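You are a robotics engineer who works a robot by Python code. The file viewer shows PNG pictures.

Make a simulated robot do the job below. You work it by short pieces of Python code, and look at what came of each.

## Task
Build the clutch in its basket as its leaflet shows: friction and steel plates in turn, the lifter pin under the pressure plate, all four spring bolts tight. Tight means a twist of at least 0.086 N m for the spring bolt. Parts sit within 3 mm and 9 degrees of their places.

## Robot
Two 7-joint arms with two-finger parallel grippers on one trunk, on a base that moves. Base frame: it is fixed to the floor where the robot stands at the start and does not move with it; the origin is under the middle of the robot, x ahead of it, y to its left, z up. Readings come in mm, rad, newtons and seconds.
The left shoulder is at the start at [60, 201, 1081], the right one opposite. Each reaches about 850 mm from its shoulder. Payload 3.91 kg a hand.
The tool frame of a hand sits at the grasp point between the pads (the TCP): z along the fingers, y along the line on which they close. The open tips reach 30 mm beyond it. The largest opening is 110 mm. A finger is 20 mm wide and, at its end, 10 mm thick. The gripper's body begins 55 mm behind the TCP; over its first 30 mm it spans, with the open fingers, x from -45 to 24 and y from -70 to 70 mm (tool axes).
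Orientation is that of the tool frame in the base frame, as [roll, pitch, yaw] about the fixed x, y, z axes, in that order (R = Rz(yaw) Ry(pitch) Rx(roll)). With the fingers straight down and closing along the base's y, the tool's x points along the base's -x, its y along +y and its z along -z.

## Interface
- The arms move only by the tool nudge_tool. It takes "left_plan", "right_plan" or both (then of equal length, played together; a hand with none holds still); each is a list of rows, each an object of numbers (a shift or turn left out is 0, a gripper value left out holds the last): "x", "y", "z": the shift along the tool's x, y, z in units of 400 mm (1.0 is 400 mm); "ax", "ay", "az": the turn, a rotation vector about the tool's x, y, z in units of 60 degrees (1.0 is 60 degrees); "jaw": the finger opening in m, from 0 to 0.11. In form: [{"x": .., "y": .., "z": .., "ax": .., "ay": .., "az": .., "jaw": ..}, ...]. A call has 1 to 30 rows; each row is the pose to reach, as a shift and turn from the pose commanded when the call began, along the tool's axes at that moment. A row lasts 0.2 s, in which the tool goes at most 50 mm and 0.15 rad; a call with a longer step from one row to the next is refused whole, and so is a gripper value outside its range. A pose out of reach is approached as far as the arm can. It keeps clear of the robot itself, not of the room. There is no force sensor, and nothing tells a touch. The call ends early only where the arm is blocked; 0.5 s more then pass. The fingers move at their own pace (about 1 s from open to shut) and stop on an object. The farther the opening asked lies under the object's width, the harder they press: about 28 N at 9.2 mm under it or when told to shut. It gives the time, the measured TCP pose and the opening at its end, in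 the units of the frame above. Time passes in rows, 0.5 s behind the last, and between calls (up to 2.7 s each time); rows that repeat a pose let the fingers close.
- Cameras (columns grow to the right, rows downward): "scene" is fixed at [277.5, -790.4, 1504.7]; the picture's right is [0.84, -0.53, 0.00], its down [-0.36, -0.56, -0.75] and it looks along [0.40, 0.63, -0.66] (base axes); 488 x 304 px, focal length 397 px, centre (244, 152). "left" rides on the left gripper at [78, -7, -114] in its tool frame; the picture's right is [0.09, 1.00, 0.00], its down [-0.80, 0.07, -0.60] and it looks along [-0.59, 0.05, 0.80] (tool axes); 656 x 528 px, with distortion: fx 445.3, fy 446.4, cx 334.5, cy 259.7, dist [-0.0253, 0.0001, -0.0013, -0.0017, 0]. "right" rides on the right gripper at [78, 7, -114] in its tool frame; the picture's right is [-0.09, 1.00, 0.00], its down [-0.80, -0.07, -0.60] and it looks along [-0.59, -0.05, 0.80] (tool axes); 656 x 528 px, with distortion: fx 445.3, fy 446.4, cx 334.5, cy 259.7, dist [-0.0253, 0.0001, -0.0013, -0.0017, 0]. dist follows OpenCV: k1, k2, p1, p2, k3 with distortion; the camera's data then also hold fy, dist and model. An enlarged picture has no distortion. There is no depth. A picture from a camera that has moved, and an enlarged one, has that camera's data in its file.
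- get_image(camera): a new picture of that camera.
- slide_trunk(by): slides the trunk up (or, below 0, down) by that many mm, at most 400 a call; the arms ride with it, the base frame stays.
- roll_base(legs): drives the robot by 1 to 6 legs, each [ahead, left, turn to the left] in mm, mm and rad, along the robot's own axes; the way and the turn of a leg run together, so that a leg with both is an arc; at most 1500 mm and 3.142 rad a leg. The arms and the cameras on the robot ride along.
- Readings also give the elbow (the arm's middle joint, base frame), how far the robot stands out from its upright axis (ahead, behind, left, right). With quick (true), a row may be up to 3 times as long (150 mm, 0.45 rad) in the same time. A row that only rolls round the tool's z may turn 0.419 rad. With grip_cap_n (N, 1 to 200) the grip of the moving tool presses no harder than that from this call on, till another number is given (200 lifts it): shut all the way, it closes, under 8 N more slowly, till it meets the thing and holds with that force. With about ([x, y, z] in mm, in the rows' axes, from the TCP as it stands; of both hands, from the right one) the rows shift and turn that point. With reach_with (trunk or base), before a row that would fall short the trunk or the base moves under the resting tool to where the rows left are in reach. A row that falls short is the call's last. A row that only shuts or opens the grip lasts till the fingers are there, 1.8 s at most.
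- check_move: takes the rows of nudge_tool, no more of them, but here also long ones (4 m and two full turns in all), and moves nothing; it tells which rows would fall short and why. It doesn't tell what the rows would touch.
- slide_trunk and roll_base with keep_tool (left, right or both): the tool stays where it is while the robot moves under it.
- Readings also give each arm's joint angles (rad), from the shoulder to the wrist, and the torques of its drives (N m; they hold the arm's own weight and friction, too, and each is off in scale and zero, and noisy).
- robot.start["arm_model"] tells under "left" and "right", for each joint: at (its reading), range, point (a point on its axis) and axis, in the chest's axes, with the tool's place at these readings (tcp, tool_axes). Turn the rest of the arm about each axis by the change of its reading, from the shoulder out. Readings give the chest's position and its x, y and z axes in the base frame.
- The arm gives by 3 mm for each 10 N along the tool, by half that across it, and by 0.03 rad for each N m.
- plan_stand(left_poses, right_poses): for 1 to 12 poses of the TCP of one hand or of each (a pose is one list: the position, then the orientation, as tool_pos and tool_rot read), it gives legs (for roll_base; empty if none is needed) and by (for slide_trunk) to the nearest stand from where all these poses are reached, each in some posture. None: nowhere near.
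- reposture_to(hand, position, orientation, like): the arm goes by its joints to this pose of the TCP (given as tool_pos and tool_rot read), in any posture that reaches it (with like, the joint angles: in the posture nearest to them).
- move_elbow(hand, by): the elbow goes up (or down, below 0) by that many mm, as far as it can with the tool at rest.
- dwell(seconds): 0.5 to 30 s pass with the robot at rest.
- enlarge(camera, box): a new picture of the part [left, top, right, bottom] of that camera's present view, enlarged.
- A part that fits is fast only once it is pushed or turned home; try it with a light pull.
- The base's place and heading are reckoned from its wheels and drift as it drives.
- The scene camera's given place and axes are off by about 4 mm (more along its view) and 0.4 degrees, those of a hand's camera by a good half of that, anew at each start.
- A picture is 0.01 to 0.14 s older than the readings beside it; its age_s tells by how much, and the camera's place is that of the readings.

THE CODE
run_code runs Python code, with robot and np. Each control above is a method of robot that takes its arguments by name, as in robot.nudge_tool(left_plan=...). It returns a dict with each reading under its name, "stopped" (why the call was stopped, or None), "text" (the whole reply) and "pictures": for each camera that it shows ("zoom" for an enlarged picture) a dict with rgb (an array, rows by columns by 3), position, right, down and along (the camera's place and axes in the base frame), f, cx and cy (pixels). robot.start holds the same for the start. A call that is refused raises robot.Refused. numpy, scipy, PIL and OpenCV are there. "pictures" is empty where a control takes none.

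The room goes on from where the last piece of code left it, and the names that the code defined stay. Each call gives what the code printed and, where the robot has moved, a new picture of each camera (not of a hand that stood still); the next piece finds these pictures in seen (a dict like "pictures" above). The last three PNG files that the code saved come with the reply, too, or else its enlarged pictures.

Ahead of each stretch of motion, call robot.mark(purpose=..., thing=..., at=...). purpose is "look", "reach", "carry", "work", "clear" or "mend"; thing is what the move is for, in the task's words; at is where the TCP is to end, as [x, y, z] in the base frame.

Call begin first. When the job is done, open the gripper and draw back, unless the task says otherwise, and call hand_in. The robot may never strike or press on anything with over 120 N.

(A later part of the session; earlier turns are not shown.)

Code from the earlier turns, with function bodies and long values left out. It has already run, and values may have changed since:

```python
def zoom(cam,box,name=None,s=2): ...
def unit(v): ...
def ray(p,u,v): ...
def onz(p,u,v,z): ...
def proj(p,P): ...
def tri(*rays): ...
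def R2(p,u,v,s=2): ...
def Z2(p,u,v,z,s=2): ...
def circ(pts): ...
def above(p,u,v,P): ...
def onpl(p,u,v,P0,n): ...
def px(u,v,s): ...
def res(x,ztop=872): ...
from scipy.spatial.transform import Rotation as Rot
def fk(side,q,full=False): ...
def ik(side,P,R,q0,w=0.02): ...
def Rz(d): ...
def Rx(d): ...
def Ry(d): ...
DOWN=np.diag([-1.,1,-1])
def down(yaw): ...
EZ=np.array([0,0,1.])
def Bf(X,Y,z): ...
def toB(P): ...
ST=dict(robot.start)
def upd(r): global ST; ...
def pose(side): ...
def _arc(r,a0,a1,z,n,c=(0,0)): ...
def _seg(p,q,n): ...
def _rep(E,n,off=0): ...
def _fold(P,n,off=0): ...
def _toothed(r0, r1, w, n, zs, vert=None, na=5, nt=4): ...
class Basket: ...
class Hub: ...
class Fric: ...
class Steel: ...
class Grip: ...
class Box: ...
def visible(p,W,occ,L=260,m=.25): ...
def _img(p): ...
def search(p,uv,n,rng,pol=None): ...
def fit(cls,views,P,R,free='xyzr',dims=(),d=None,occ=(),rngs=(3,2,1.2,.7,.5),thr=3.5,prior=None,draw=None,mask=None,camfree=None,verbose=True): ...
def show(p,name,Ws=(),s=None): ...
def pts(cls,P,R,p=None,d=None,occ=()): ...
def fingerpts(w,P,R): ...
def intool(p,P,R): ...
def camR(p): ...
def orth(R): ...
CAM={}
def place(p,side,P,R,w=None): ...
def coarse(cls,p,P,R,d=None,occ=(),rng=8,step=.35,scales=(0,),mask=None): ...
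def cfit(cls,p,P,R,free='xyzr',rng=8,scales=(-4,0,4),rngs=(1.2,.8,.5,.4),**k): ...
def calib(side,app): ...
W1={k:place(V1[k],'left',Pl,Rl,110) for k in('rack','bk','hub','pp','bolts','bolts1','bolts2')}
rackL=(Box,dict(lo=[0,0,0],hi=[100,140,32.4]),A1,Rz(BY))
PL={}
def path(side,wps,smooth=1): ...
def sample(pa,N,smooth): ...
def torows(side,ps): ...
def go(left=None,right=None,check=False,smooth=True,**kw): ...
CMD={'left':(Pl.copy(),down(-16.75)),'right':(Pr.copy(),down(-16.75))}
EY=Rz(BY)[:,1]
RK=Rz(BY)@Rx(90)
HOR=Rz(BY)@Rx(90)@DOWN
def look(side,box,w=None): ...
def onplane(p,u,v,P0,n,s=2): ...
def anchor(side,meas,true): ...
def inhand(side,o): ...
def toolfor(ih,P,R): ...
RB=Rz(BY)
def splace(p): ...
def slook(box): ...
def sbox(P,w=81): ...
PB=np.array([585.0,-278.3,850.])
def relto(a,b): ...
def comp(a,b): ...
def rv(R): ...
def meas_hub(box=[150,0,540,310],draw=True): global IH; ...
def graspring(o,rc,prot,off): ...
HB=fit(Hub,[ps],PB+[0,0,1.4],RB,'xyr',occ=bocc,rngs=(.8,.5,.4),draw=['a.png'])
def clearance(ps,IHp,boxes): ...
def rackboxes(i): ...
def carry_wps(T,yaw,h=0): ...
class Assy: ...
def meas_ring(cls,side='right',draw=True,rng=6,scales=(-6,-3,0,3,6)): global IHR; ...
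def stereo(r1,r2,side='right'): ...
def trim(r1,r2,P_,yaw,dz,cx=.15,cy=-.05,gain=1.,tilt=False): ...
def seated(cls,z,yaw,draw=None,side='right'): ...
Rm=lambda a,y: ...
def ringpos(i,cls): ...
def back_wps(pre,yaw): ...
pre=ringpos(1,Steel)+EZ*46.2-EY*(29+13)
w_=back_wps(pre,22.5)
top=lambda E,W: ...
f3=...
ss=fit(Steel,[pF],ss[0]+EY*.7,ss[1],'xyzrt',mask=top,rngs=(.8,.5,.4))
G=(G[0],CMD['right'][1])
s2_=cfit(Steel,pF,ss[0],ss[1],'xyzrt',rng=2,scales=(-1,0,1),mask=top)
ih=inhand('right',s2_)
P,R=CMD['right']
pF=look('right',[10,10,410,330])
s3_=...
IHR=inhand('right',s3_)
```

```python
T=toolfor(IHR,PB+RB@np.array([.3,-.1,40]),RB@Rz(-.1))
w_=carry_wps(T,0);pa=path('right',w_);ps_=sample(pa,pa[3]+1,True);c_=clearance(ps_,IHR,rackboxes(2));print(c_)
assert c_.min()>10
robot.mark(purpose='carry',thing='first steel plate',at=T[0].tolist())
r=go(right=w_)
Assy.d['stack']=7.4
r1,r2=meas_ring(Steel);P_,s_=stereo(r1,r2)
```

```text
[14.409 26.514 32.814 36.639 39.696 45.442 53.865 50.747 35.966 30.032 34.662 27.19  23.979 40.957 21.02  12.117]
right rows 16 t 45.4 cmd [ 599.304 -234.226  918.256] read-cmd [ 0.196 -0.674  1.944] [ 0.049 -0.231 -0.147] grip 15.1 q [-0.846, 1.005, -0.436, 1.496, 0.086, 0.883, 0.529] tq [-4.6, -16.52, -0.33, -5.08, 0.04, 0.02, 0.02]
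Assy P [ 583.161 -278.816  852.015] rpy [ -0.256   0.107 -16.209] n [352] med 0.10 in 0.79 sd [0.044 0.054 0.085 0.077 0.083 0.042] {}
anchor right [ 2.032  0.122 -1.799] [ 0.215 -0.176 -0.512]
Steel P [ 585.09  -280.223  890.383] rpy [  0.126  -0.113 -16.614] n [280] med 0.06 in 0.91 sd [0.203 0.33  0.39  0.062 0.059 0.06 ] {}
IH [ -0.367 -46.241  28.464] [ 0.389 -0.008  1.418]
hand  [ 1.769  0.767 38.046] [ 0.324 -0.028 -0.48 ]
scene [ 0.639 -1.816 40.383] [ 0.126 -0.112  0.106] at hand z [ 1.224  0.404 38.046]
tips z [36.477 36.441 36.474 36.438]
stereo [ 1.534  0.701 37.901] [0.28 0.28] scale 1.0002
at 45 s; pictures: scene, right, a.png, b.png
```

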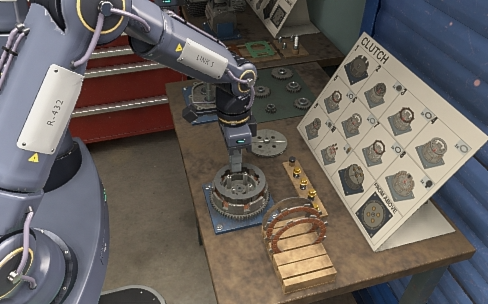

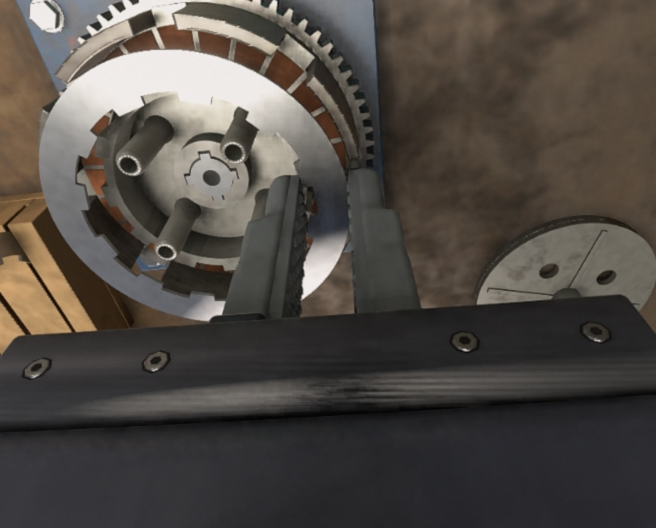

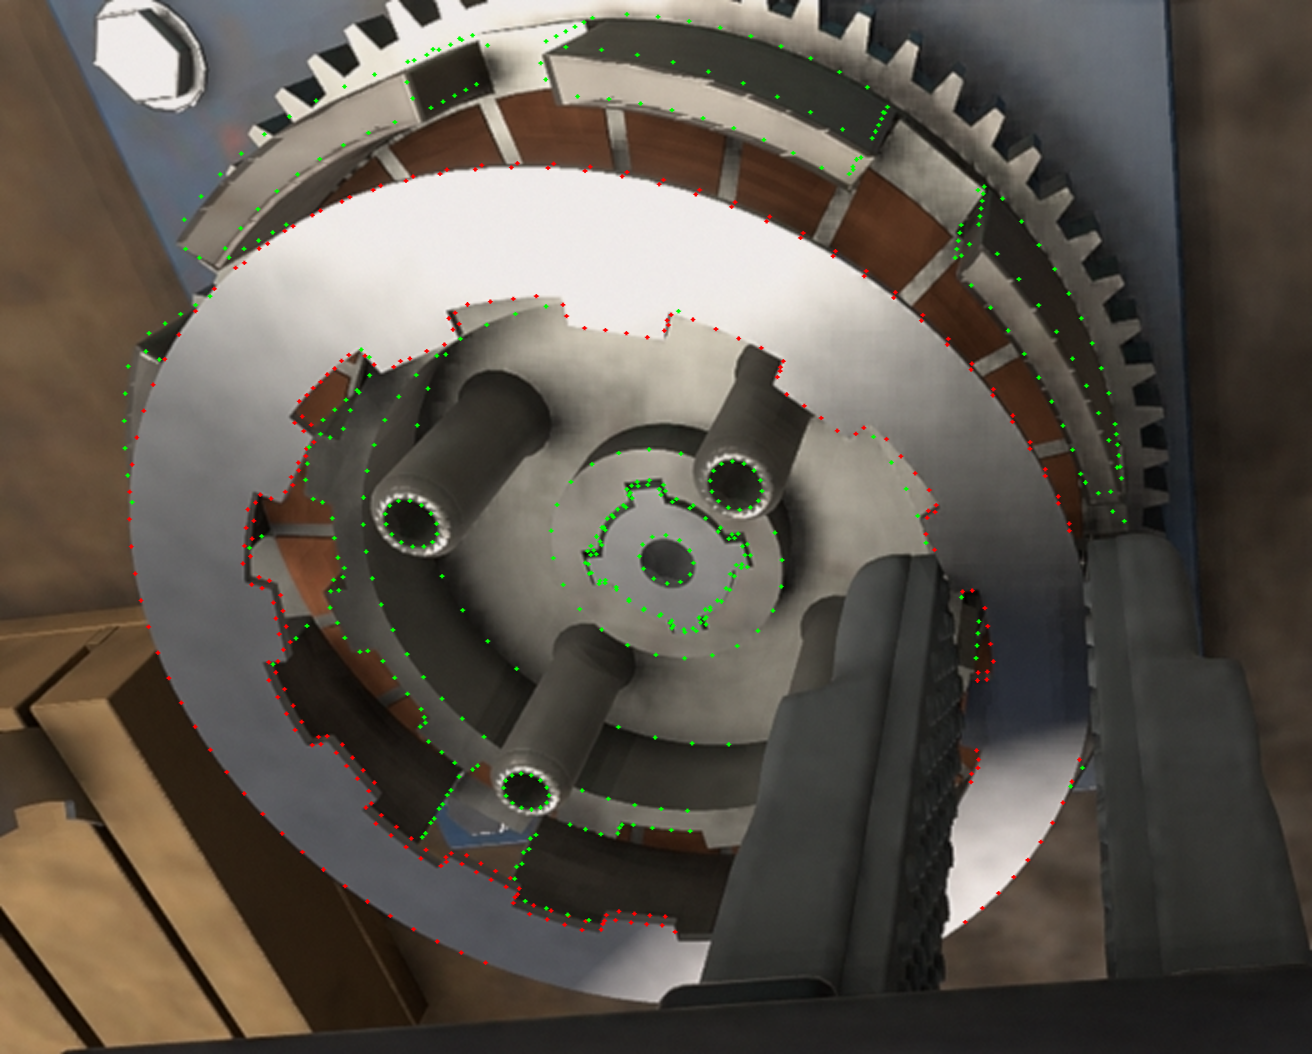

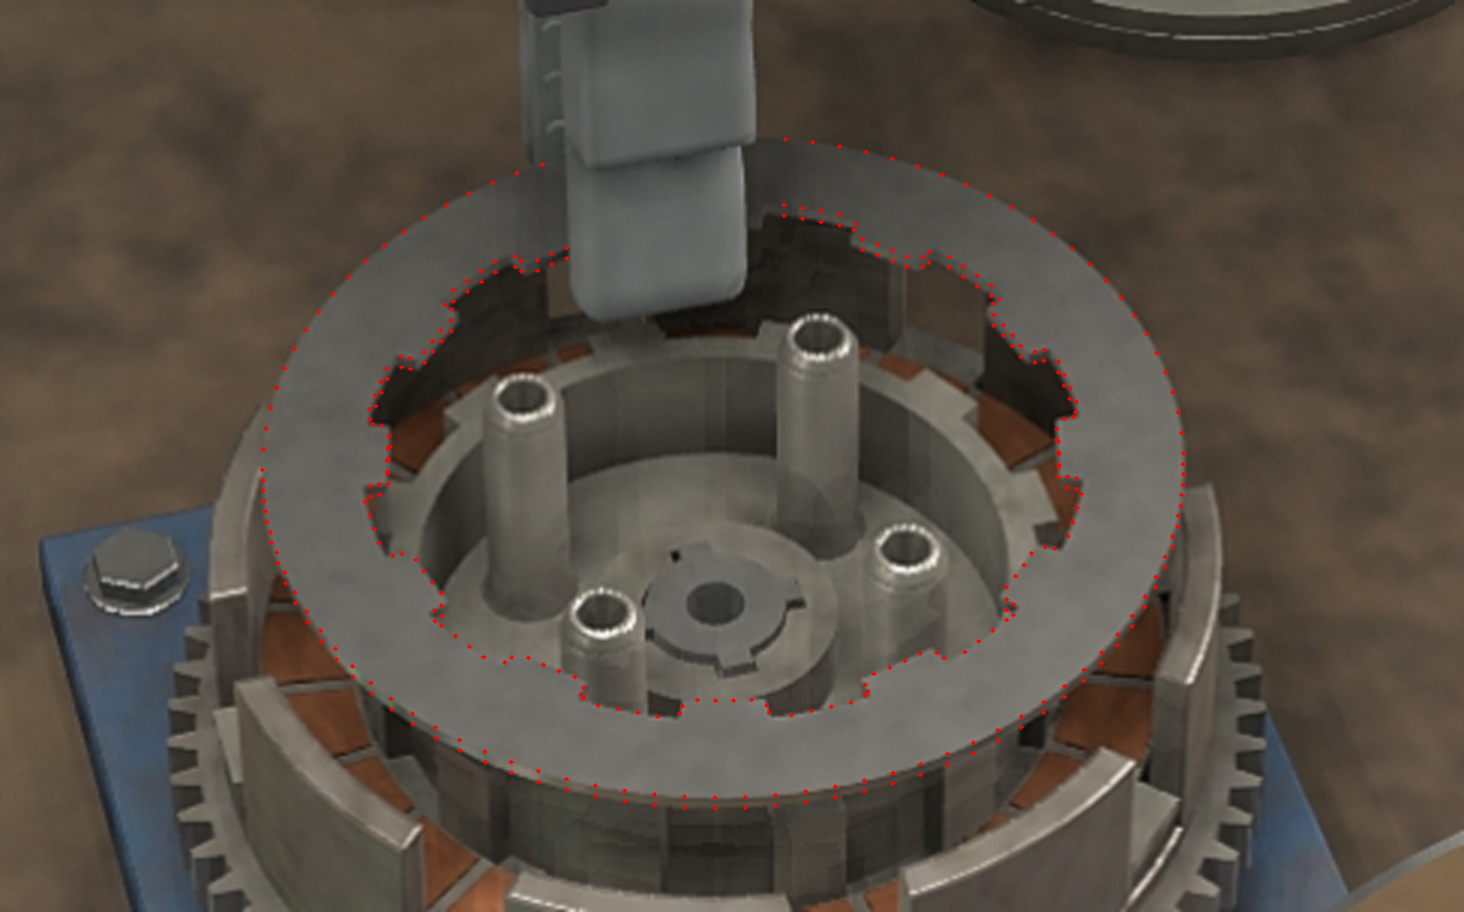

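```python
def meas2(cls,draw=False,rng=2,scales=(-1,0,1),side='right'):
    global IHR,HB
    p=look(side,[0,0,420,335]);o=comp(CMD[side],IHR)
    o=fit(cls,[p],o[0],o[1],'xyzrt',rngs=(1,.6,.4),verbose=False);IHR=inhand(side,o);oc=[(cls,cls.d,o[0],o[1])]
    stack=(Stack,dict(stack=Assy.d['stack']),PB,RB)
    b=cfit(Assy,p,PB,RB,'xyzrt',occ=oc,rng=rng,scales=scales,rngs=(1,.7),verbose=False)
    h=comp(b,(np.array([Assy.d['hx'],Assy.d['hy'],1.4]),Rz(Assy.d['hr'])));st=(Stack,stack[1],b[0],b[1])
    for it in range(2):
        b=fit(Basket,[p],b[0],b[1],'xyzrt' if it==0 else 'xyzr',occ=oc+[(Hub,Hub.d,h[0],h[1]),st],rngs=(1,.6,.4),verbose=False)
        h=fit(Hub,[p],h[0],h[1],'xyzrt',occ=oc+[(Basket,Basket.d,b[0],b[1]),st],rngs=(1,.6,.4),verbose=False)
    if draw: show(p,'a.png',[pts(cls,o[0],o[1],p),pts(Basket,b[0],b[1],p,occ=oc+[(Hub,Hub.d,h[0],h[1]),st]),pts(Hub,h[0],h[1],p,occ=oc+[(Basket,Basket.d,b[0],b[1]),st])])
    r1=relto(b,o);h1=relto(b,h);anchor(side,b,(PB,RB));o=comp(CMD[side],IHR)
    ps=slook(sbox((o[0]+PB+[0,0,15])/2));g=(Grip,dict(w=ST[side+'_grip_width']),*CMD[side])
    ps['occ']=[g,(Assy,Assy.d,PB,RB)]
    s=cfit(cls,ps,o[0],o[1],'xyzrt',rng=2,scales=(0,),rngs=(.7,.5,.4),verbose=False);r2=relto((PB,RB),s)
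    ps['occ']=[g,(cls,cls.d,o[0],o[1]),(Basket,Basket.d,PB,RB),stack]
    HB=fit(Hub,[ps],HB[0],HB[1],'xyr',rngs=(1,.6,.4),verbose=False,draw=['b.png' if draw else None]);h2=relto((PB,RB),HB)
    e=lambda R:Rot.from_matrix(R).as_euler('zxy',degrees=True)[[1,2,0]]
    Assy.d.update(hx=h2[0][0],hy=h2[0][1],hr=e(h2[1])[2])
    print('IH',IHR[0],e(DOWN.T@IHR[1]));print('hand ',r1[0],e(r1[1]),' hub',h1[0],e(h1[1]));print('scene',r2[0],e(r2[1]),' hub',h2[0],e(h2[1]))
    tips=np.array([(x,y,30) for x in(-10,10) for y in(-16,16)])@CMD[side][1].T+CMD[side][0];print('tips z',tips[:,2]-PB[2])
    return r1,r2,stereo(r1,r2)[0]
class Stack:
    @staticmethod
    def inside(d,P,m):
        r=np.hypot(P[...,0],P[...,1]);return (r>38)&(r<58)&(P[...,2]<d['stack'])&(P[...,2]>1)
r1,r2,P_=meas2(Steel,draw=True)
```

```text
anchor right [-1.447  0.41   0.21 ] [-0.071 -0.48   0.504]
IH [ -0.365 -46.243  28.461] [ 0.4   -0.016  1.43 ]
hand  [ 0.907  0.769 38.196] [ 0.406 -0.514  0.035]  hub [-0.305 -0.082  1.542] [ 0.088 -0.494  0.494]
scene [ 0.619 -1.943 40.495] [ 0.089 -0.092  0.087]  hub [-0.307 -0.214  1.4  ] [0.    0.    0.553]
tips z [36.748 36.759 36.578 36.589]
stereo [ 1.223  0.598 37.772] [0.07 0.07] scale 1.0032
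at 45 s; pictures: a.png, b.png
```

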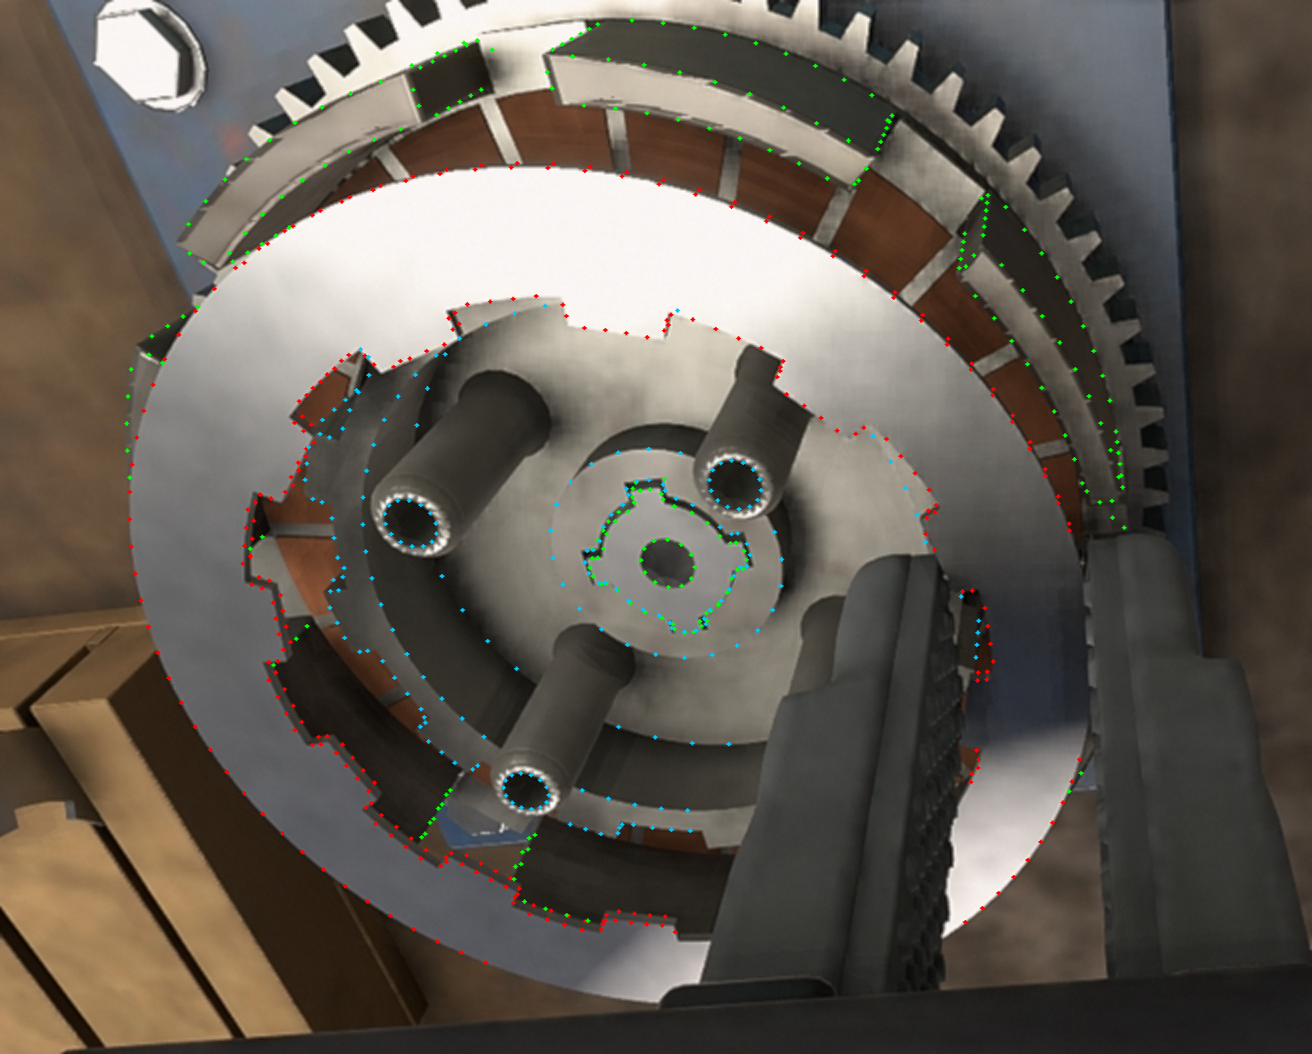

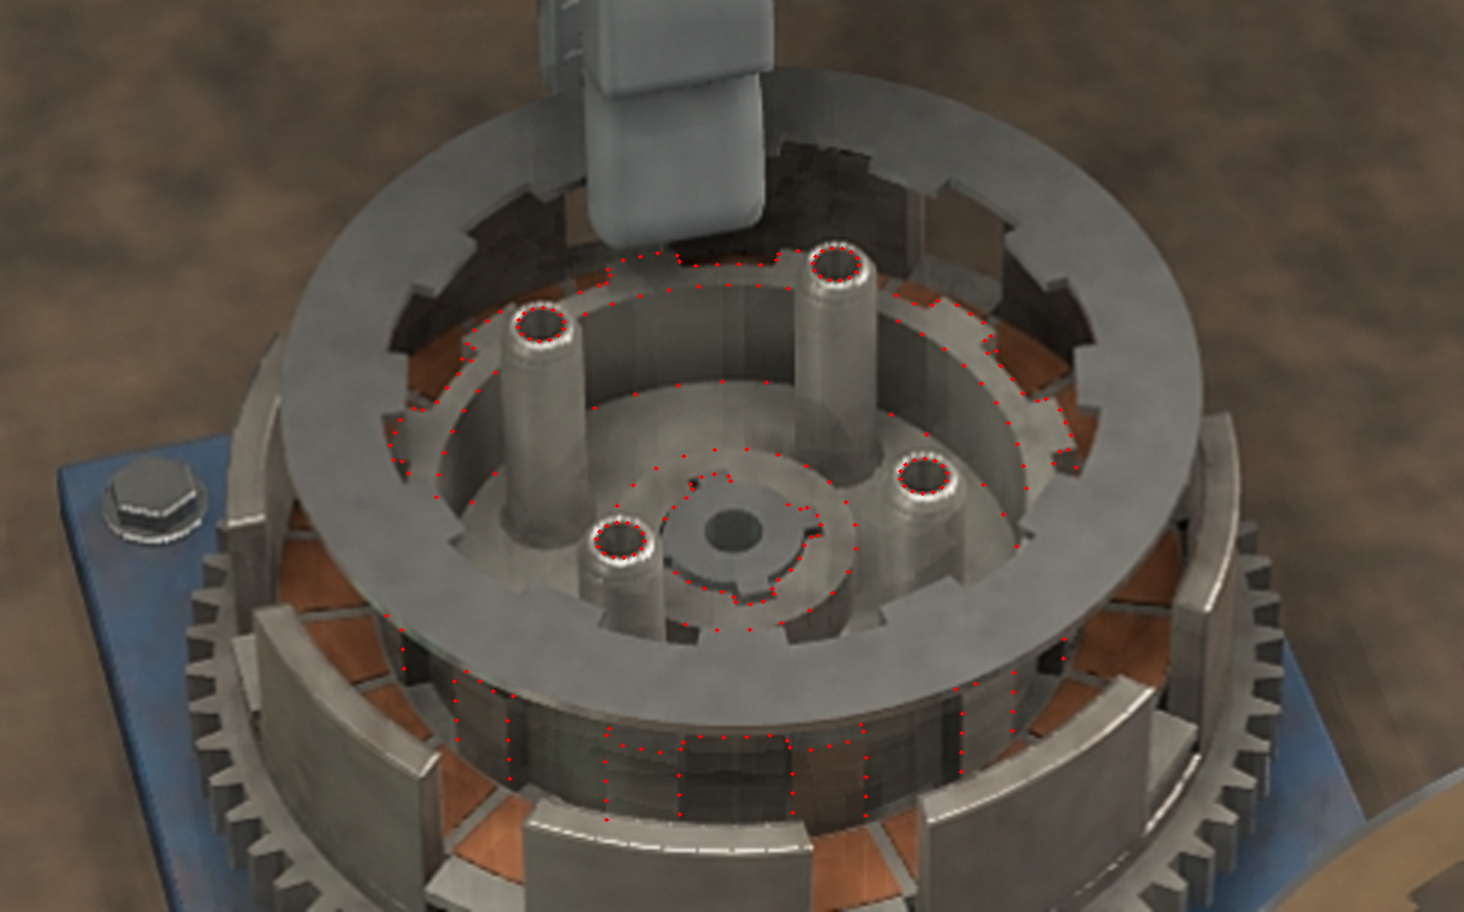

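```python
T=trim(r1,r2,P_,.45,-8.3,cx=-.3,cy=-.1,gain=1)
robot.mark(purpose='carry',thing='first steel plate',at=T[0].tolist())
r=go(right=[dict(P=T[0]+EZ*3,R=T[1],v=4),dict(P=T[0],v=2)])
r1,r2,P_=meas2(Steel)
```

```text
right rows 4 t 46.5 cmd [ 597.928 -233.831  908.367] read-cmd [-3.128 -0.569  6.033] [-0.247  0.531 -0.072] grip 15.1 q [-0.843, 1.012, -0.431, 1.511, 0.086, 0.86, 0.522] tq [-4.49, -16.65, -0.24, -4.88, 0.04, -0.03, 0.0]
anchor right [-0.808 -0.089  0.875] [-0.697  0.337  0.174]
IH [ -0.365 -46.212  28.464] [0.321 0.009 1.384]
hand  [-1.283 -0.592 31.386] [-0.431 -0.362  0.557]  hub [-0.305 -0.267  1.565] [-0.629 -0.418  0.547]
scene [-1.473 -3.626 33.469] [ 0.127 -0.091  0.605]  hub [-0.318 -0.287  1.4  ] [0.    0.    0.563]
tips z [29.52  29.103 29.389 28.972]
stereo [-0.798 -0.931 30.572] [0.03 0.03] scale 1.0059
at 47 s; pictures: scene, right, 144_zoom.png, 145_zoom.png
```

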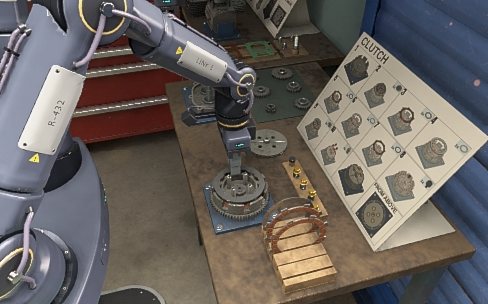

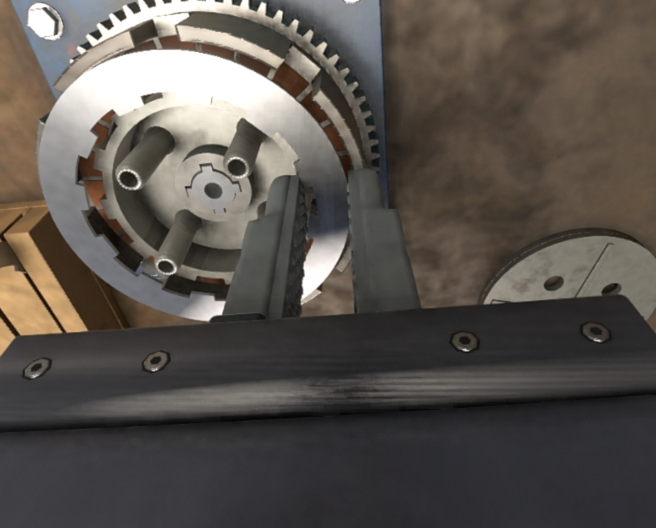

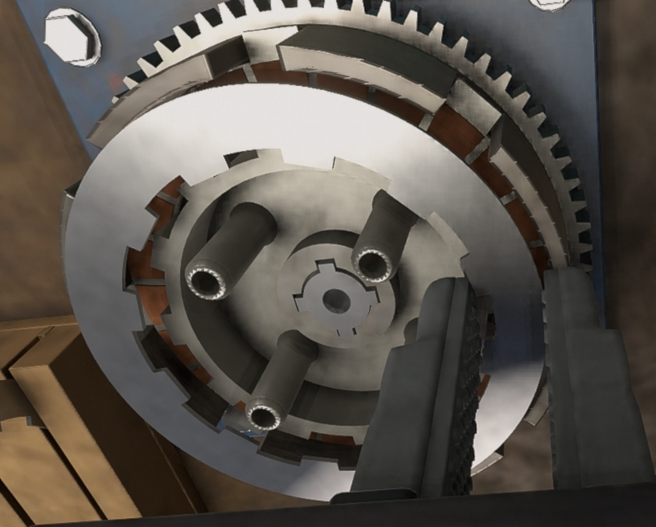

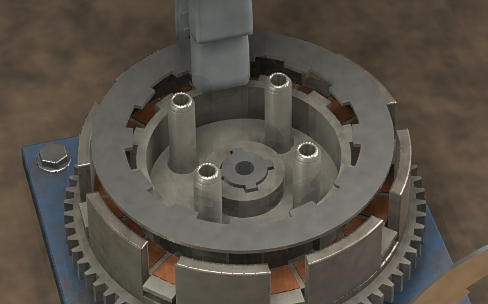

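```python
def meas3(cls,draw=False,rng=2,scales=(-1,0,1),side='right'):
    global IHR,HB
    p=look(side,[0,0,420,335]);o=comp(CMD[side],IHR)
    o=fit(cls,[p],o[0],o[1],'xyzrt',rngs=(1,.6,.4),verbose=False);IHR=inhand(side,o);oc=[(cls,cls.d,o[0],o[1])]
    b=cfit(Assy,p,PB,RB,'xyzrt',occ=oc,rng=rng,scales=scales,rngs=(1,.7,.5),verbose=False)
    ow=comp((PB,RB),relto(b,o));tw=comp((PB,RB),relto(b,CMD[side]));stack=(Stack,dict(stack=Assy.d['stack']),PB,RB)
    ps=slook(sbox((ow[0]+PB+[0,0,15])/2));g=(Grip,dict(w=ST[side+'_grip_width']),*tw)
    ps['occ']=[g,(cls,cls.d,ow[0],ow[1]),(Basket,Basket.d,PB,RB),stack]
    HB=fit(Hub,[ps],HB[0],HB[1],'xyr',rngs=(1,.6,.4),verbose=False);h2=relto((PB,RB),HB)
    e=lambda R:Rot.from_matrix(R).as_euler('zxy',degrees=True)[[1,2,0]]
    Assy.d.update(hx=h2[0][0],hy=h2[0][1]+.1,hr=e(h2[1])[2])
    ps['occ']=[g,(Assy,Assy.d,PB,RB)]
    s=cfit(cls,ps,ow[0],ow[1],'xyzrt',rng=2,scales=(0,),rngs=(.7,.5,.4),verbose=False,draw=['b.png' if draw else None]);r2=relto((PB,RB),s)
    Rb_=o[1]@r2[1].T
    b=fit(Assy,[p],b[0],b[1],'xyzrt',occ=oc,rngs=(.8,.5,.4),verbose=False,prior=lambda P,R:rv(R@Rb_.T)*np.array([2,2,0]))
    if draw: show(p,'a.png',[pts(cls,o[0],o[1],p),pts(Assy,b[0],b[1],p,occ=oc)])
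    r1=relto(b,o);anchor(side,b,(PB,RB))
    print('IH',IHR[0],e(DOWN.T@IHR[1]));print('hand ',r1[0],e(r1[1]));print('scene',r2[0],e(r2[1]),' hub',Assy.d)
    tips=np.array([(x,y,30) for x in(-10,10) for y in(-16,16)])@CMD[side][1].T+CMD[side][0];print('tips z',tips[:,2]-PB[2])
    return r1,r2,stereo(r1,r2)[0]
r1,r2,P_=meas3(Steel,draw=True)
```

```text
anchor right [ 0.072 -0.458  0.355] [0.596 0.122 0.033]
IH [ -0.365 -46.212  28.461] [0.322 0.014 1.384]
hand  [-1.197 -0.747 31.312] [ 0.106 -0.069  0.588]
scene [-1.477 -3.628 33.473] [ 0.13  -0.087  0.614]  hub {'hx': np.float64(-0.32088768532878764), 'hy': np.float64(-0.18662329401279168), 'hz': 1.4, 'hr': np.float64(0.5625080790929171), 'stack': 7.4}
tips z [29.673 29.553 29.644 29.524]
stereo [-0.817 -1.01  30.663] [0.02 0.02] scale 1.0047
at 47 s; pictures: b.png, a.png
```

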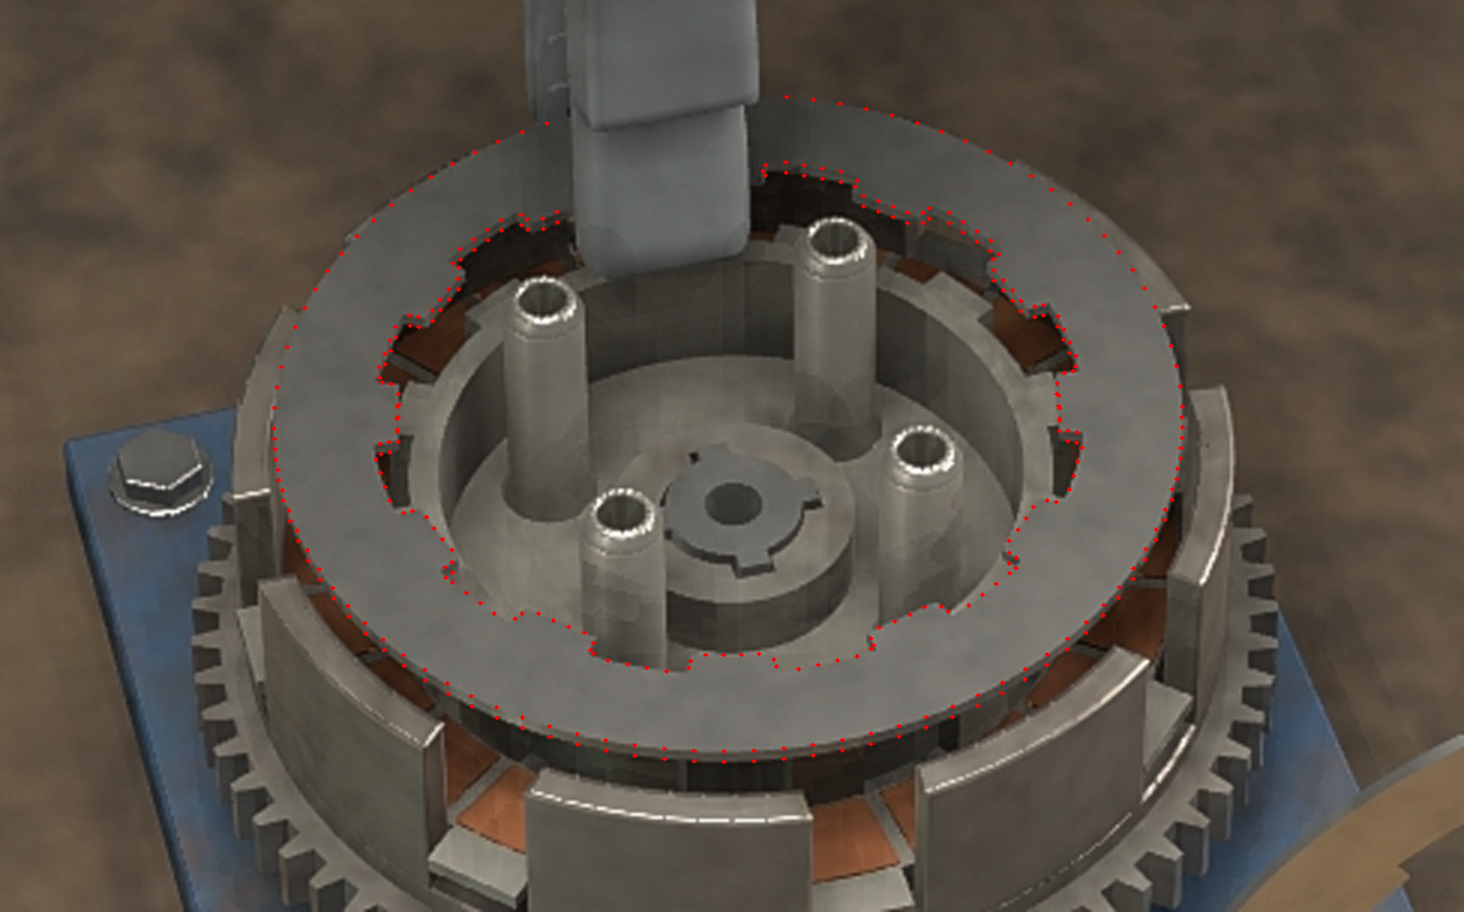

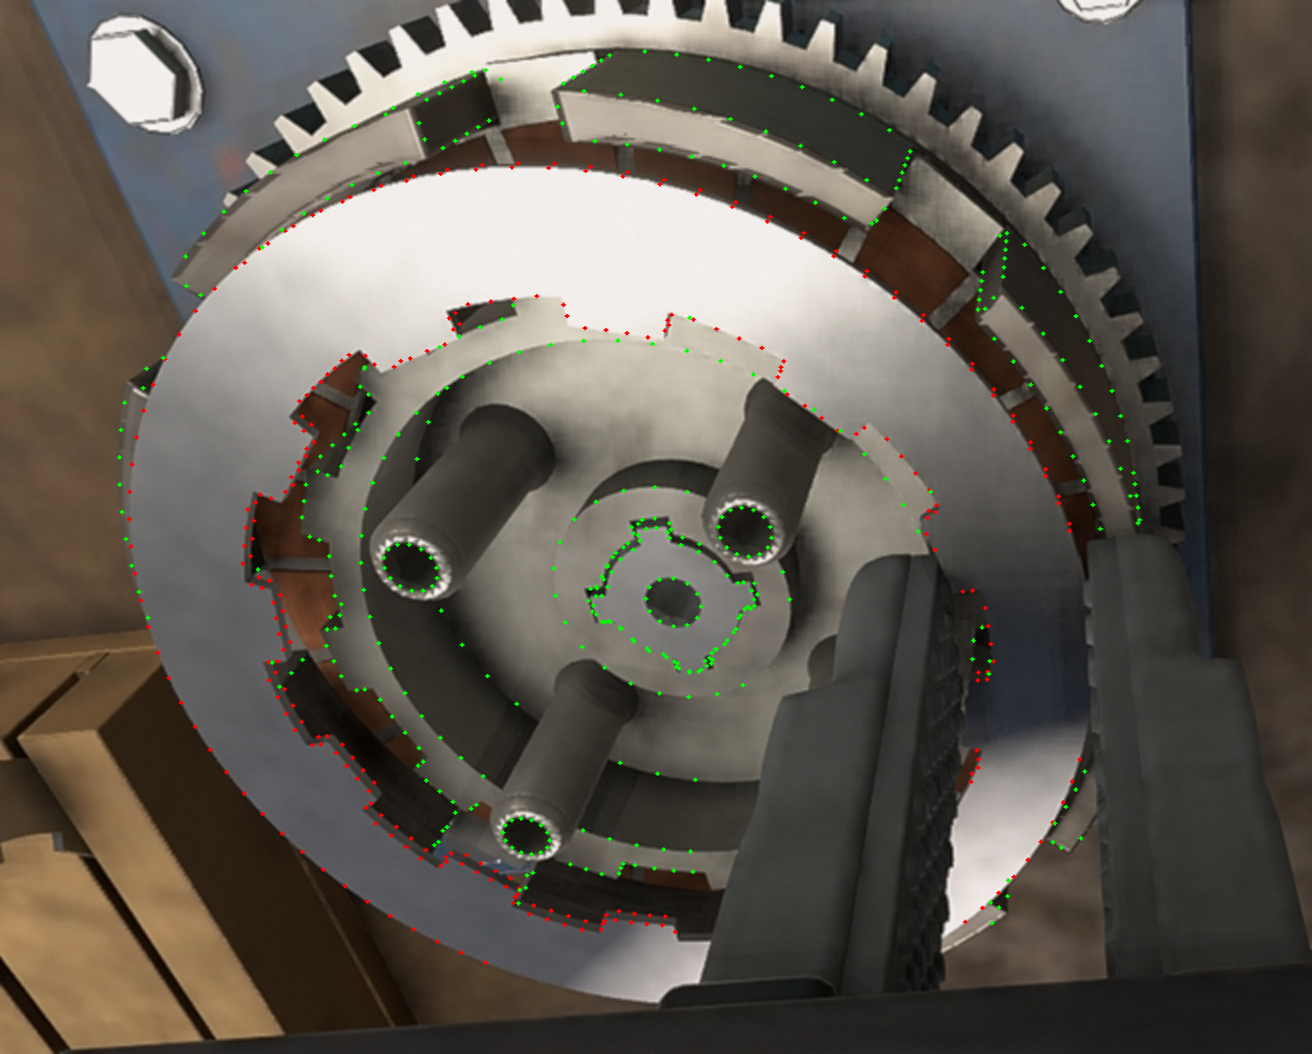

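```python
Steel.d={k:(v*1.004 if k!='t' else 1.7) for k,v in Steel.d.items()}
T=trim(r1,r2,P_,.58,-1.4,cx=-.3,cy=-.2,gain=.75)
IHR=(CAM['right'][0]+(IHR[0]-CAM['right'][0])*1.004,IHR[1])
r=go(right=[dict(P=T[0],R=T[1],n=2)])
r1,r2,P_=meas3(Steel)
```

```text
right rows 3 t 47.2 cmd [ 597.751 -233.911  908.198] read-cmd [-0.751 -1.489  4.202] [-0.148  0.073 -0.265] grip 15.1 q [-0.841, 1.018, -0.431, 1.506, 0.086, 0.859, 0.522] tq [-4.49, -16.12, -0.13, -4.8, 0.07, -0.03, 0.03]
anchor right [ 0.795 -0.044 -0.311] [ 0.15  -0.002  0.015]
IH [ -0.66  -46.438  28.968] [0.375 0.003 1.391]
hand  [ 0.248 -0.112 28.977] [ 0.303 -0.04   0.595]
scene [ 0.006 -0.79  29.884] [ 0.062 -0.095  0.587]  hub {'hx': np.float64(-0.31901832620269943), 'hy': np.float64(-0.18929362642355915), 'hz': 1.4, 'hr': np.float64(0.5757066090423493), 'stack': 7.4}
tips z [27.914 27.874 27.9   27.86 ]
stereo [ 0.189 -0.062 29.101] [0.01 0.01] scale 0.9991
at 47 s; pictures: scene, 150_zoom.png, 151_zoom.png
```

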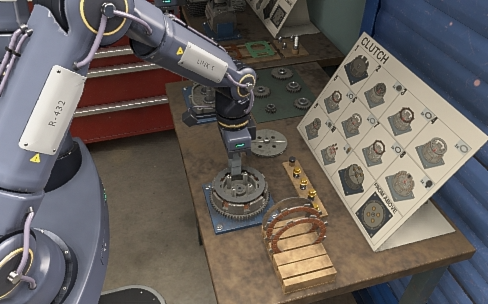

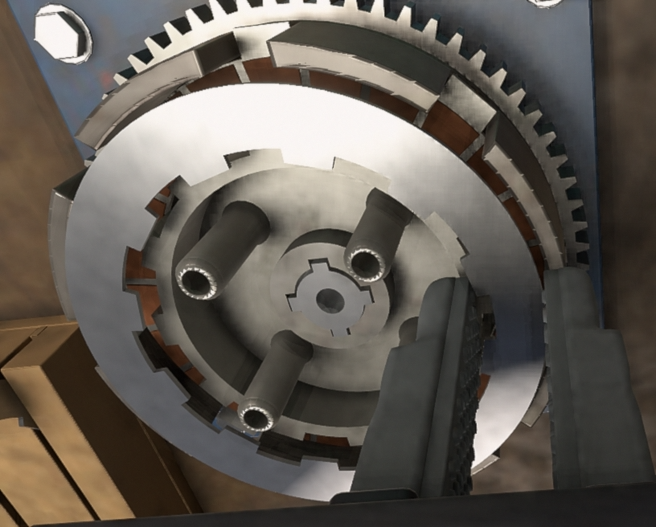

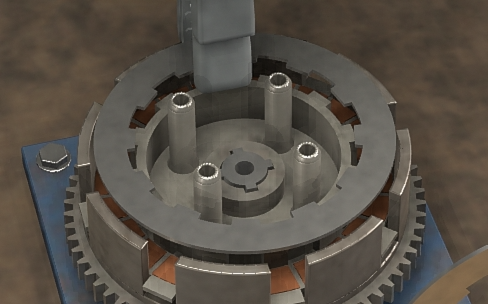

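```python
T=trim(r1,r2,P_,.59,0,cx=-.3,cy=-.15,gain=.85)
r=go(right=[dict(P=T[0],R=T[1],n=1)])
r1,r2,P_=meas3(Steel)
```

```text
right rows 2 t 47.7 cmd [ 598.127 -233.907  907.887] read-cmd [-1.227 -1.493  4.513] [-0.298  0.075 -0.279] grip 15.1 q [-0.841, 1.018, -0.431, 1.506, 0.086, 0.859, 0.522] tq [-4.73, -16.14, -0.31, -5.19, 0.04, 0.05, 0.03]
anchor right [ 0.215 -0.047  0.003] [ 0.002 -0.048 -0.005]
IH [ -0.655 -46.435  28.956] [0.391 0.004 1.395]
hand  [ 0.066 -0.159 28.979] [ 0.335 -0.085  0.592]
scene [-0.011 -0.715 29.433] [ 0.094 -0.131  0.558]  hub {'hx': np.float64(-0.32419540504827443), 'hy': np.float64(-0.18600927919122665), 'hz': 1.4, 'hr': np.float64(0.56116085882209), 'stack': 7.4}
tips z [27.92  27.889 27.89  27.86 ]
stereo [ 0.122 -0.199 28.879] [0. 0.] scale 1.0007
at 48 s; pictures: scene, 154_zoom.png, 155_zoom.png
```

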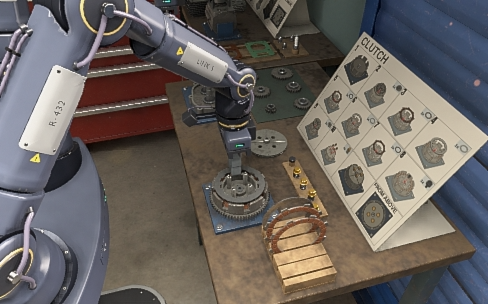

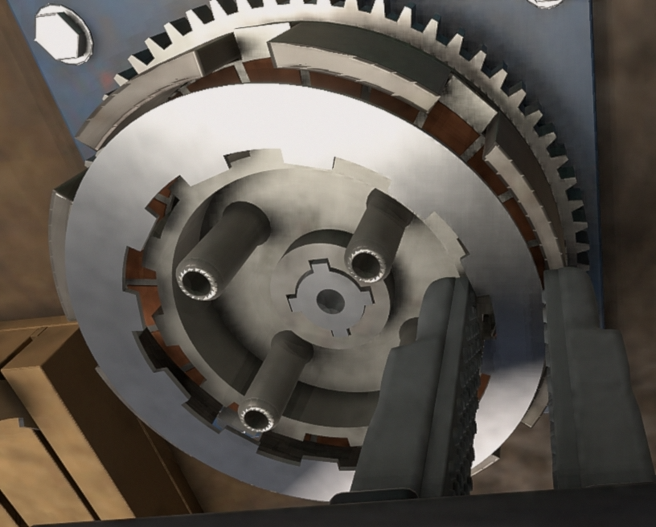

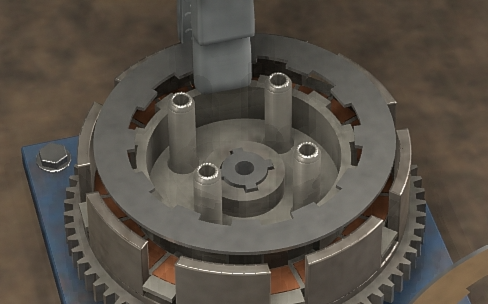

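```python
T=trim(r1,r2,P_,.58,0,cx=-.3,cy=-.2,gain=.8)
r=go(right=[dict(P=T[0],R=T[1],n=1)])
r1,r2,P_=meas3(Steel)
if np.hypot(P_[0]-Assy.d['hx'],P_[1]-Assy.d['hy'])<.4:
    robot.mark(purpose='clear',thing='first steel plate',at=CMD['right'][0].tolist())
    r=go(right=[dict(jaw=22,n=2)],smooth=False)
    p=look('right',[0,0,420,335]);show(p,'a.png')
    ps=slook(sbox(PB+[0,0,15]));show(ps,'b.png')
```

```text
right rows 2 t 48.2 cmd [ 598.015 -233.857  907.89 ] read-cmd [-1.315 -1.343  4.61 ] [-0.3    0.123 -0.278] grip 15.1 q [-0.841, 1.018, -0.431, 1.508, 0.086, 0.859, 0.522] tq [-5.08, -16.71, -0.35, -4.89, 0.03, 0.02, 0.07]
anchor right [0.142 0.168 0.248] [0.077 0.025 0.003]
IH [ -0.65  -46.436  28.961] [0.401 0.003 1.406]
hand  [-0.21   0.075 29.168] [ 0.412 -0.04   0.611]
scene [-0.16  -0.834 29.691] [ 0.09  -0.137  0.558]  hub {'hx': np.float64(-0.3156003477225069), 'hy': np.float64(-0.18454617631103795), 'hz': 1.4, 'hr': np.float64(0.575161282339267), 'stack': 7.4}
tips z [28.141 28.147 28.128 28.134]
stereo [ 0.011 -0.057 28.837] [0.04 0.04] scale 1.0024
right rows 2 t 49.4 cmd [ 598.156 -233.689  908.138] read-cmd [-1.156 -0.711  4.362] [-0.359  0.154 -0.281] grip 22.3 q [-0.843, 1.018, -0.431, 1.506, 0.086, 0.862, 0.524] tq [-4.68, -15.89, -0.29, -4.97, 0.05, 0.04, 0.03]
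at 49 s; pictures: scene, right, a.png, b.png
```

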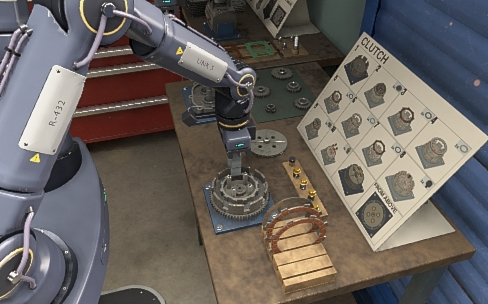

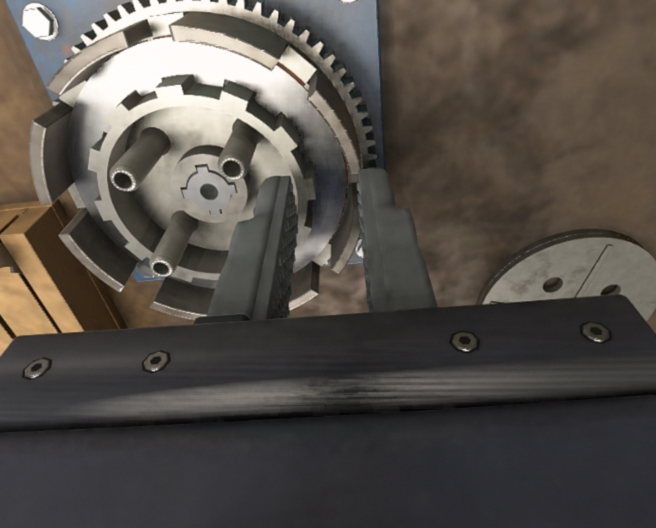

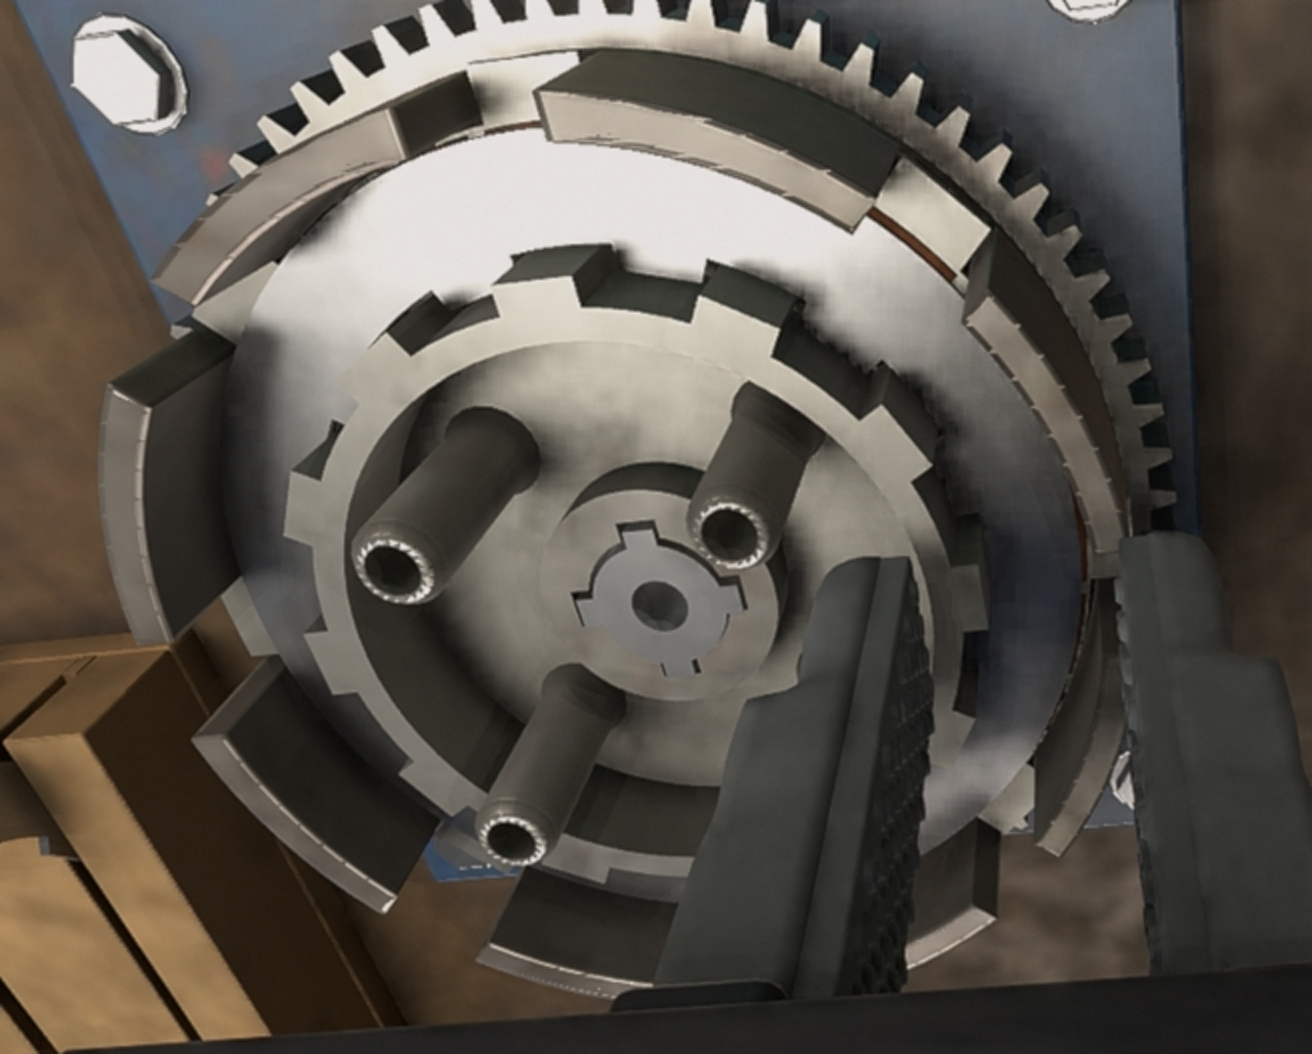

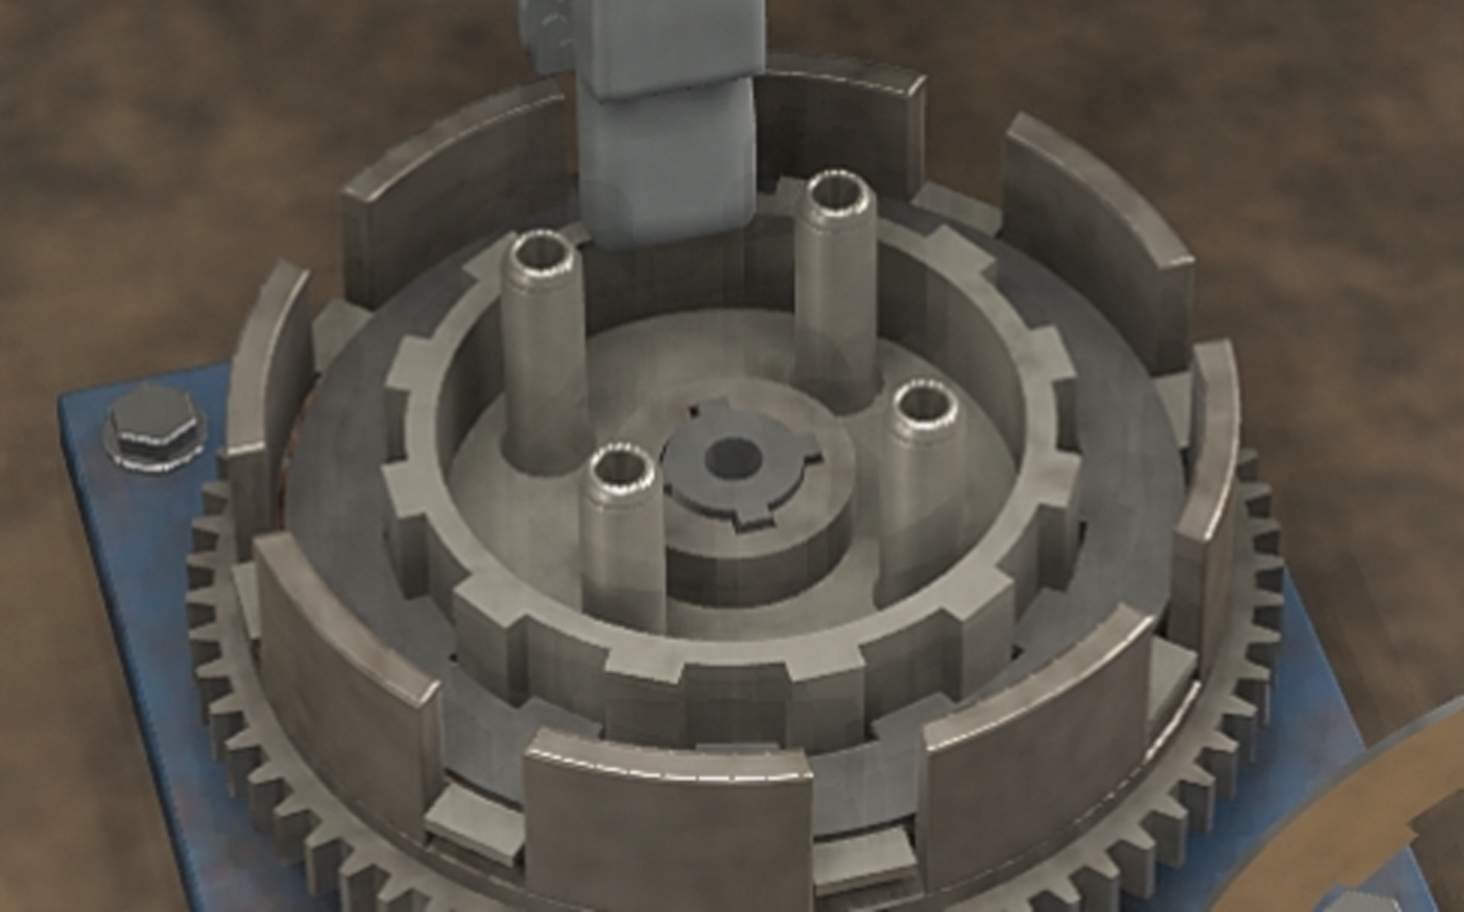

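```python
s2s=seated(Steel,7.4,.5)
def rebase(side,dP,dr):
    P,R=CMD[side];CMD[side]=(P+np.array(dP),Rot.from_rotvec(dr,degrees=True).as_matrix()@R)
def back_wps(pre,yaw,jaw=27):
    P,R=CMD['right'];b=toB(P);tb=toB(pre)
    return [dict(P=P+EZ*22,v=16),dict(P=P+EZ*58-EY*8,v=40),dict(P=Bf(b[0]+35,b[1]-110,1024),R=Rm(68,yaw*.5),jaw=jaw),dict(P=Bf(tb[0]-8,tb[1]-28,994),R=Rm(28,0)),dict(P=pre-EY*28+EZ*4,R=HOR),dict(P=pre,v=20)]
rebase('right',[-1.2,-1.2,4.4],[-.25,.1,-.25])
F3r=np.array([601.4,-457.6,885.8])
YF=toB(F3r)[1]-56+1;XF=toB(F3r)[0]
def ringpos(i,cls): return F3r+EY*(28*(i-2))+EZ*(0 if cls is Fric else -3.6)
pre=ringpos(2,Fric)+EZ*48.6-EY*(29+12)
w_=back_wps(pre,0);pa=path('right',w_);ps_=sample(pa,pa[3]+1,True);print(clearance(ps_,None,rackboxes(2)),pre)
assert abs(s2s[0][2]-7.4)<1
robot.mark(purpose='reach',thing='second friction plate',at=pre.tolist())
r=go(right=w_)
pF=look('right',[50,10,410,300]);top=lambda E,W:W[:,2]>864
ss=cfit(Fric,pF,ringpos(2,Fric),RK@Rz(22.5),'xyzrt',rng=5,scales=(-4,-2,0,2,4),mask=top,draw=['b.png'])
ih=inhand('right',ss);print(ih[0],rv(DOWN.T@ih[1]@Rz(-22.5)))
```

```text
anchor right [-0.178  0.359  0.291] [-0.031  0.173  0.039]
Steel P [ 584.717 -278.924  857.298] rpy [  0.077   0.049 -16.431] n [150, 136] med 0.07 in 0.89 sd [0.024 0.025 0.047 0.058 0.061 0.054] {}
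seated [-0.092 -0.679  7.298] [0.077 0.05  0.289]
[14.372 33.717 64.591 81.743 67.281 52.858 38.96  33.045 27.897 28.074 45.851 48.048 43.17  39.602 34.459 17.924  8.4  ] [ 589.605 -496.867  934.4  ]
right rows 17 t 53.8 cmd [ 589.605 -496.867  934.4  ] read-cmd [-1.405  0.067  0.8  ] [ 0.181 -0.353 -0.044] grip 27.3 q [0.508, 1.107, 0.051, 1.237, 0.958, 1.62, -0.873] tq [-5.71, -19.2, 3.35, -2.76, 0.84, 0.75, 0.01]
Fric P [ 603.265 -456.835  886.117] rpy [ 89.65  -22.128 -16.497] n [241] med 0.07 in 0.94 sd [0.062 0.095 0.035 0.147 0.092 0.042] {}
[ -1.566 -48.283  42.269] [-0.324  0.09  -0.372]
at 54 s; pictures: scene, right, b.png
```

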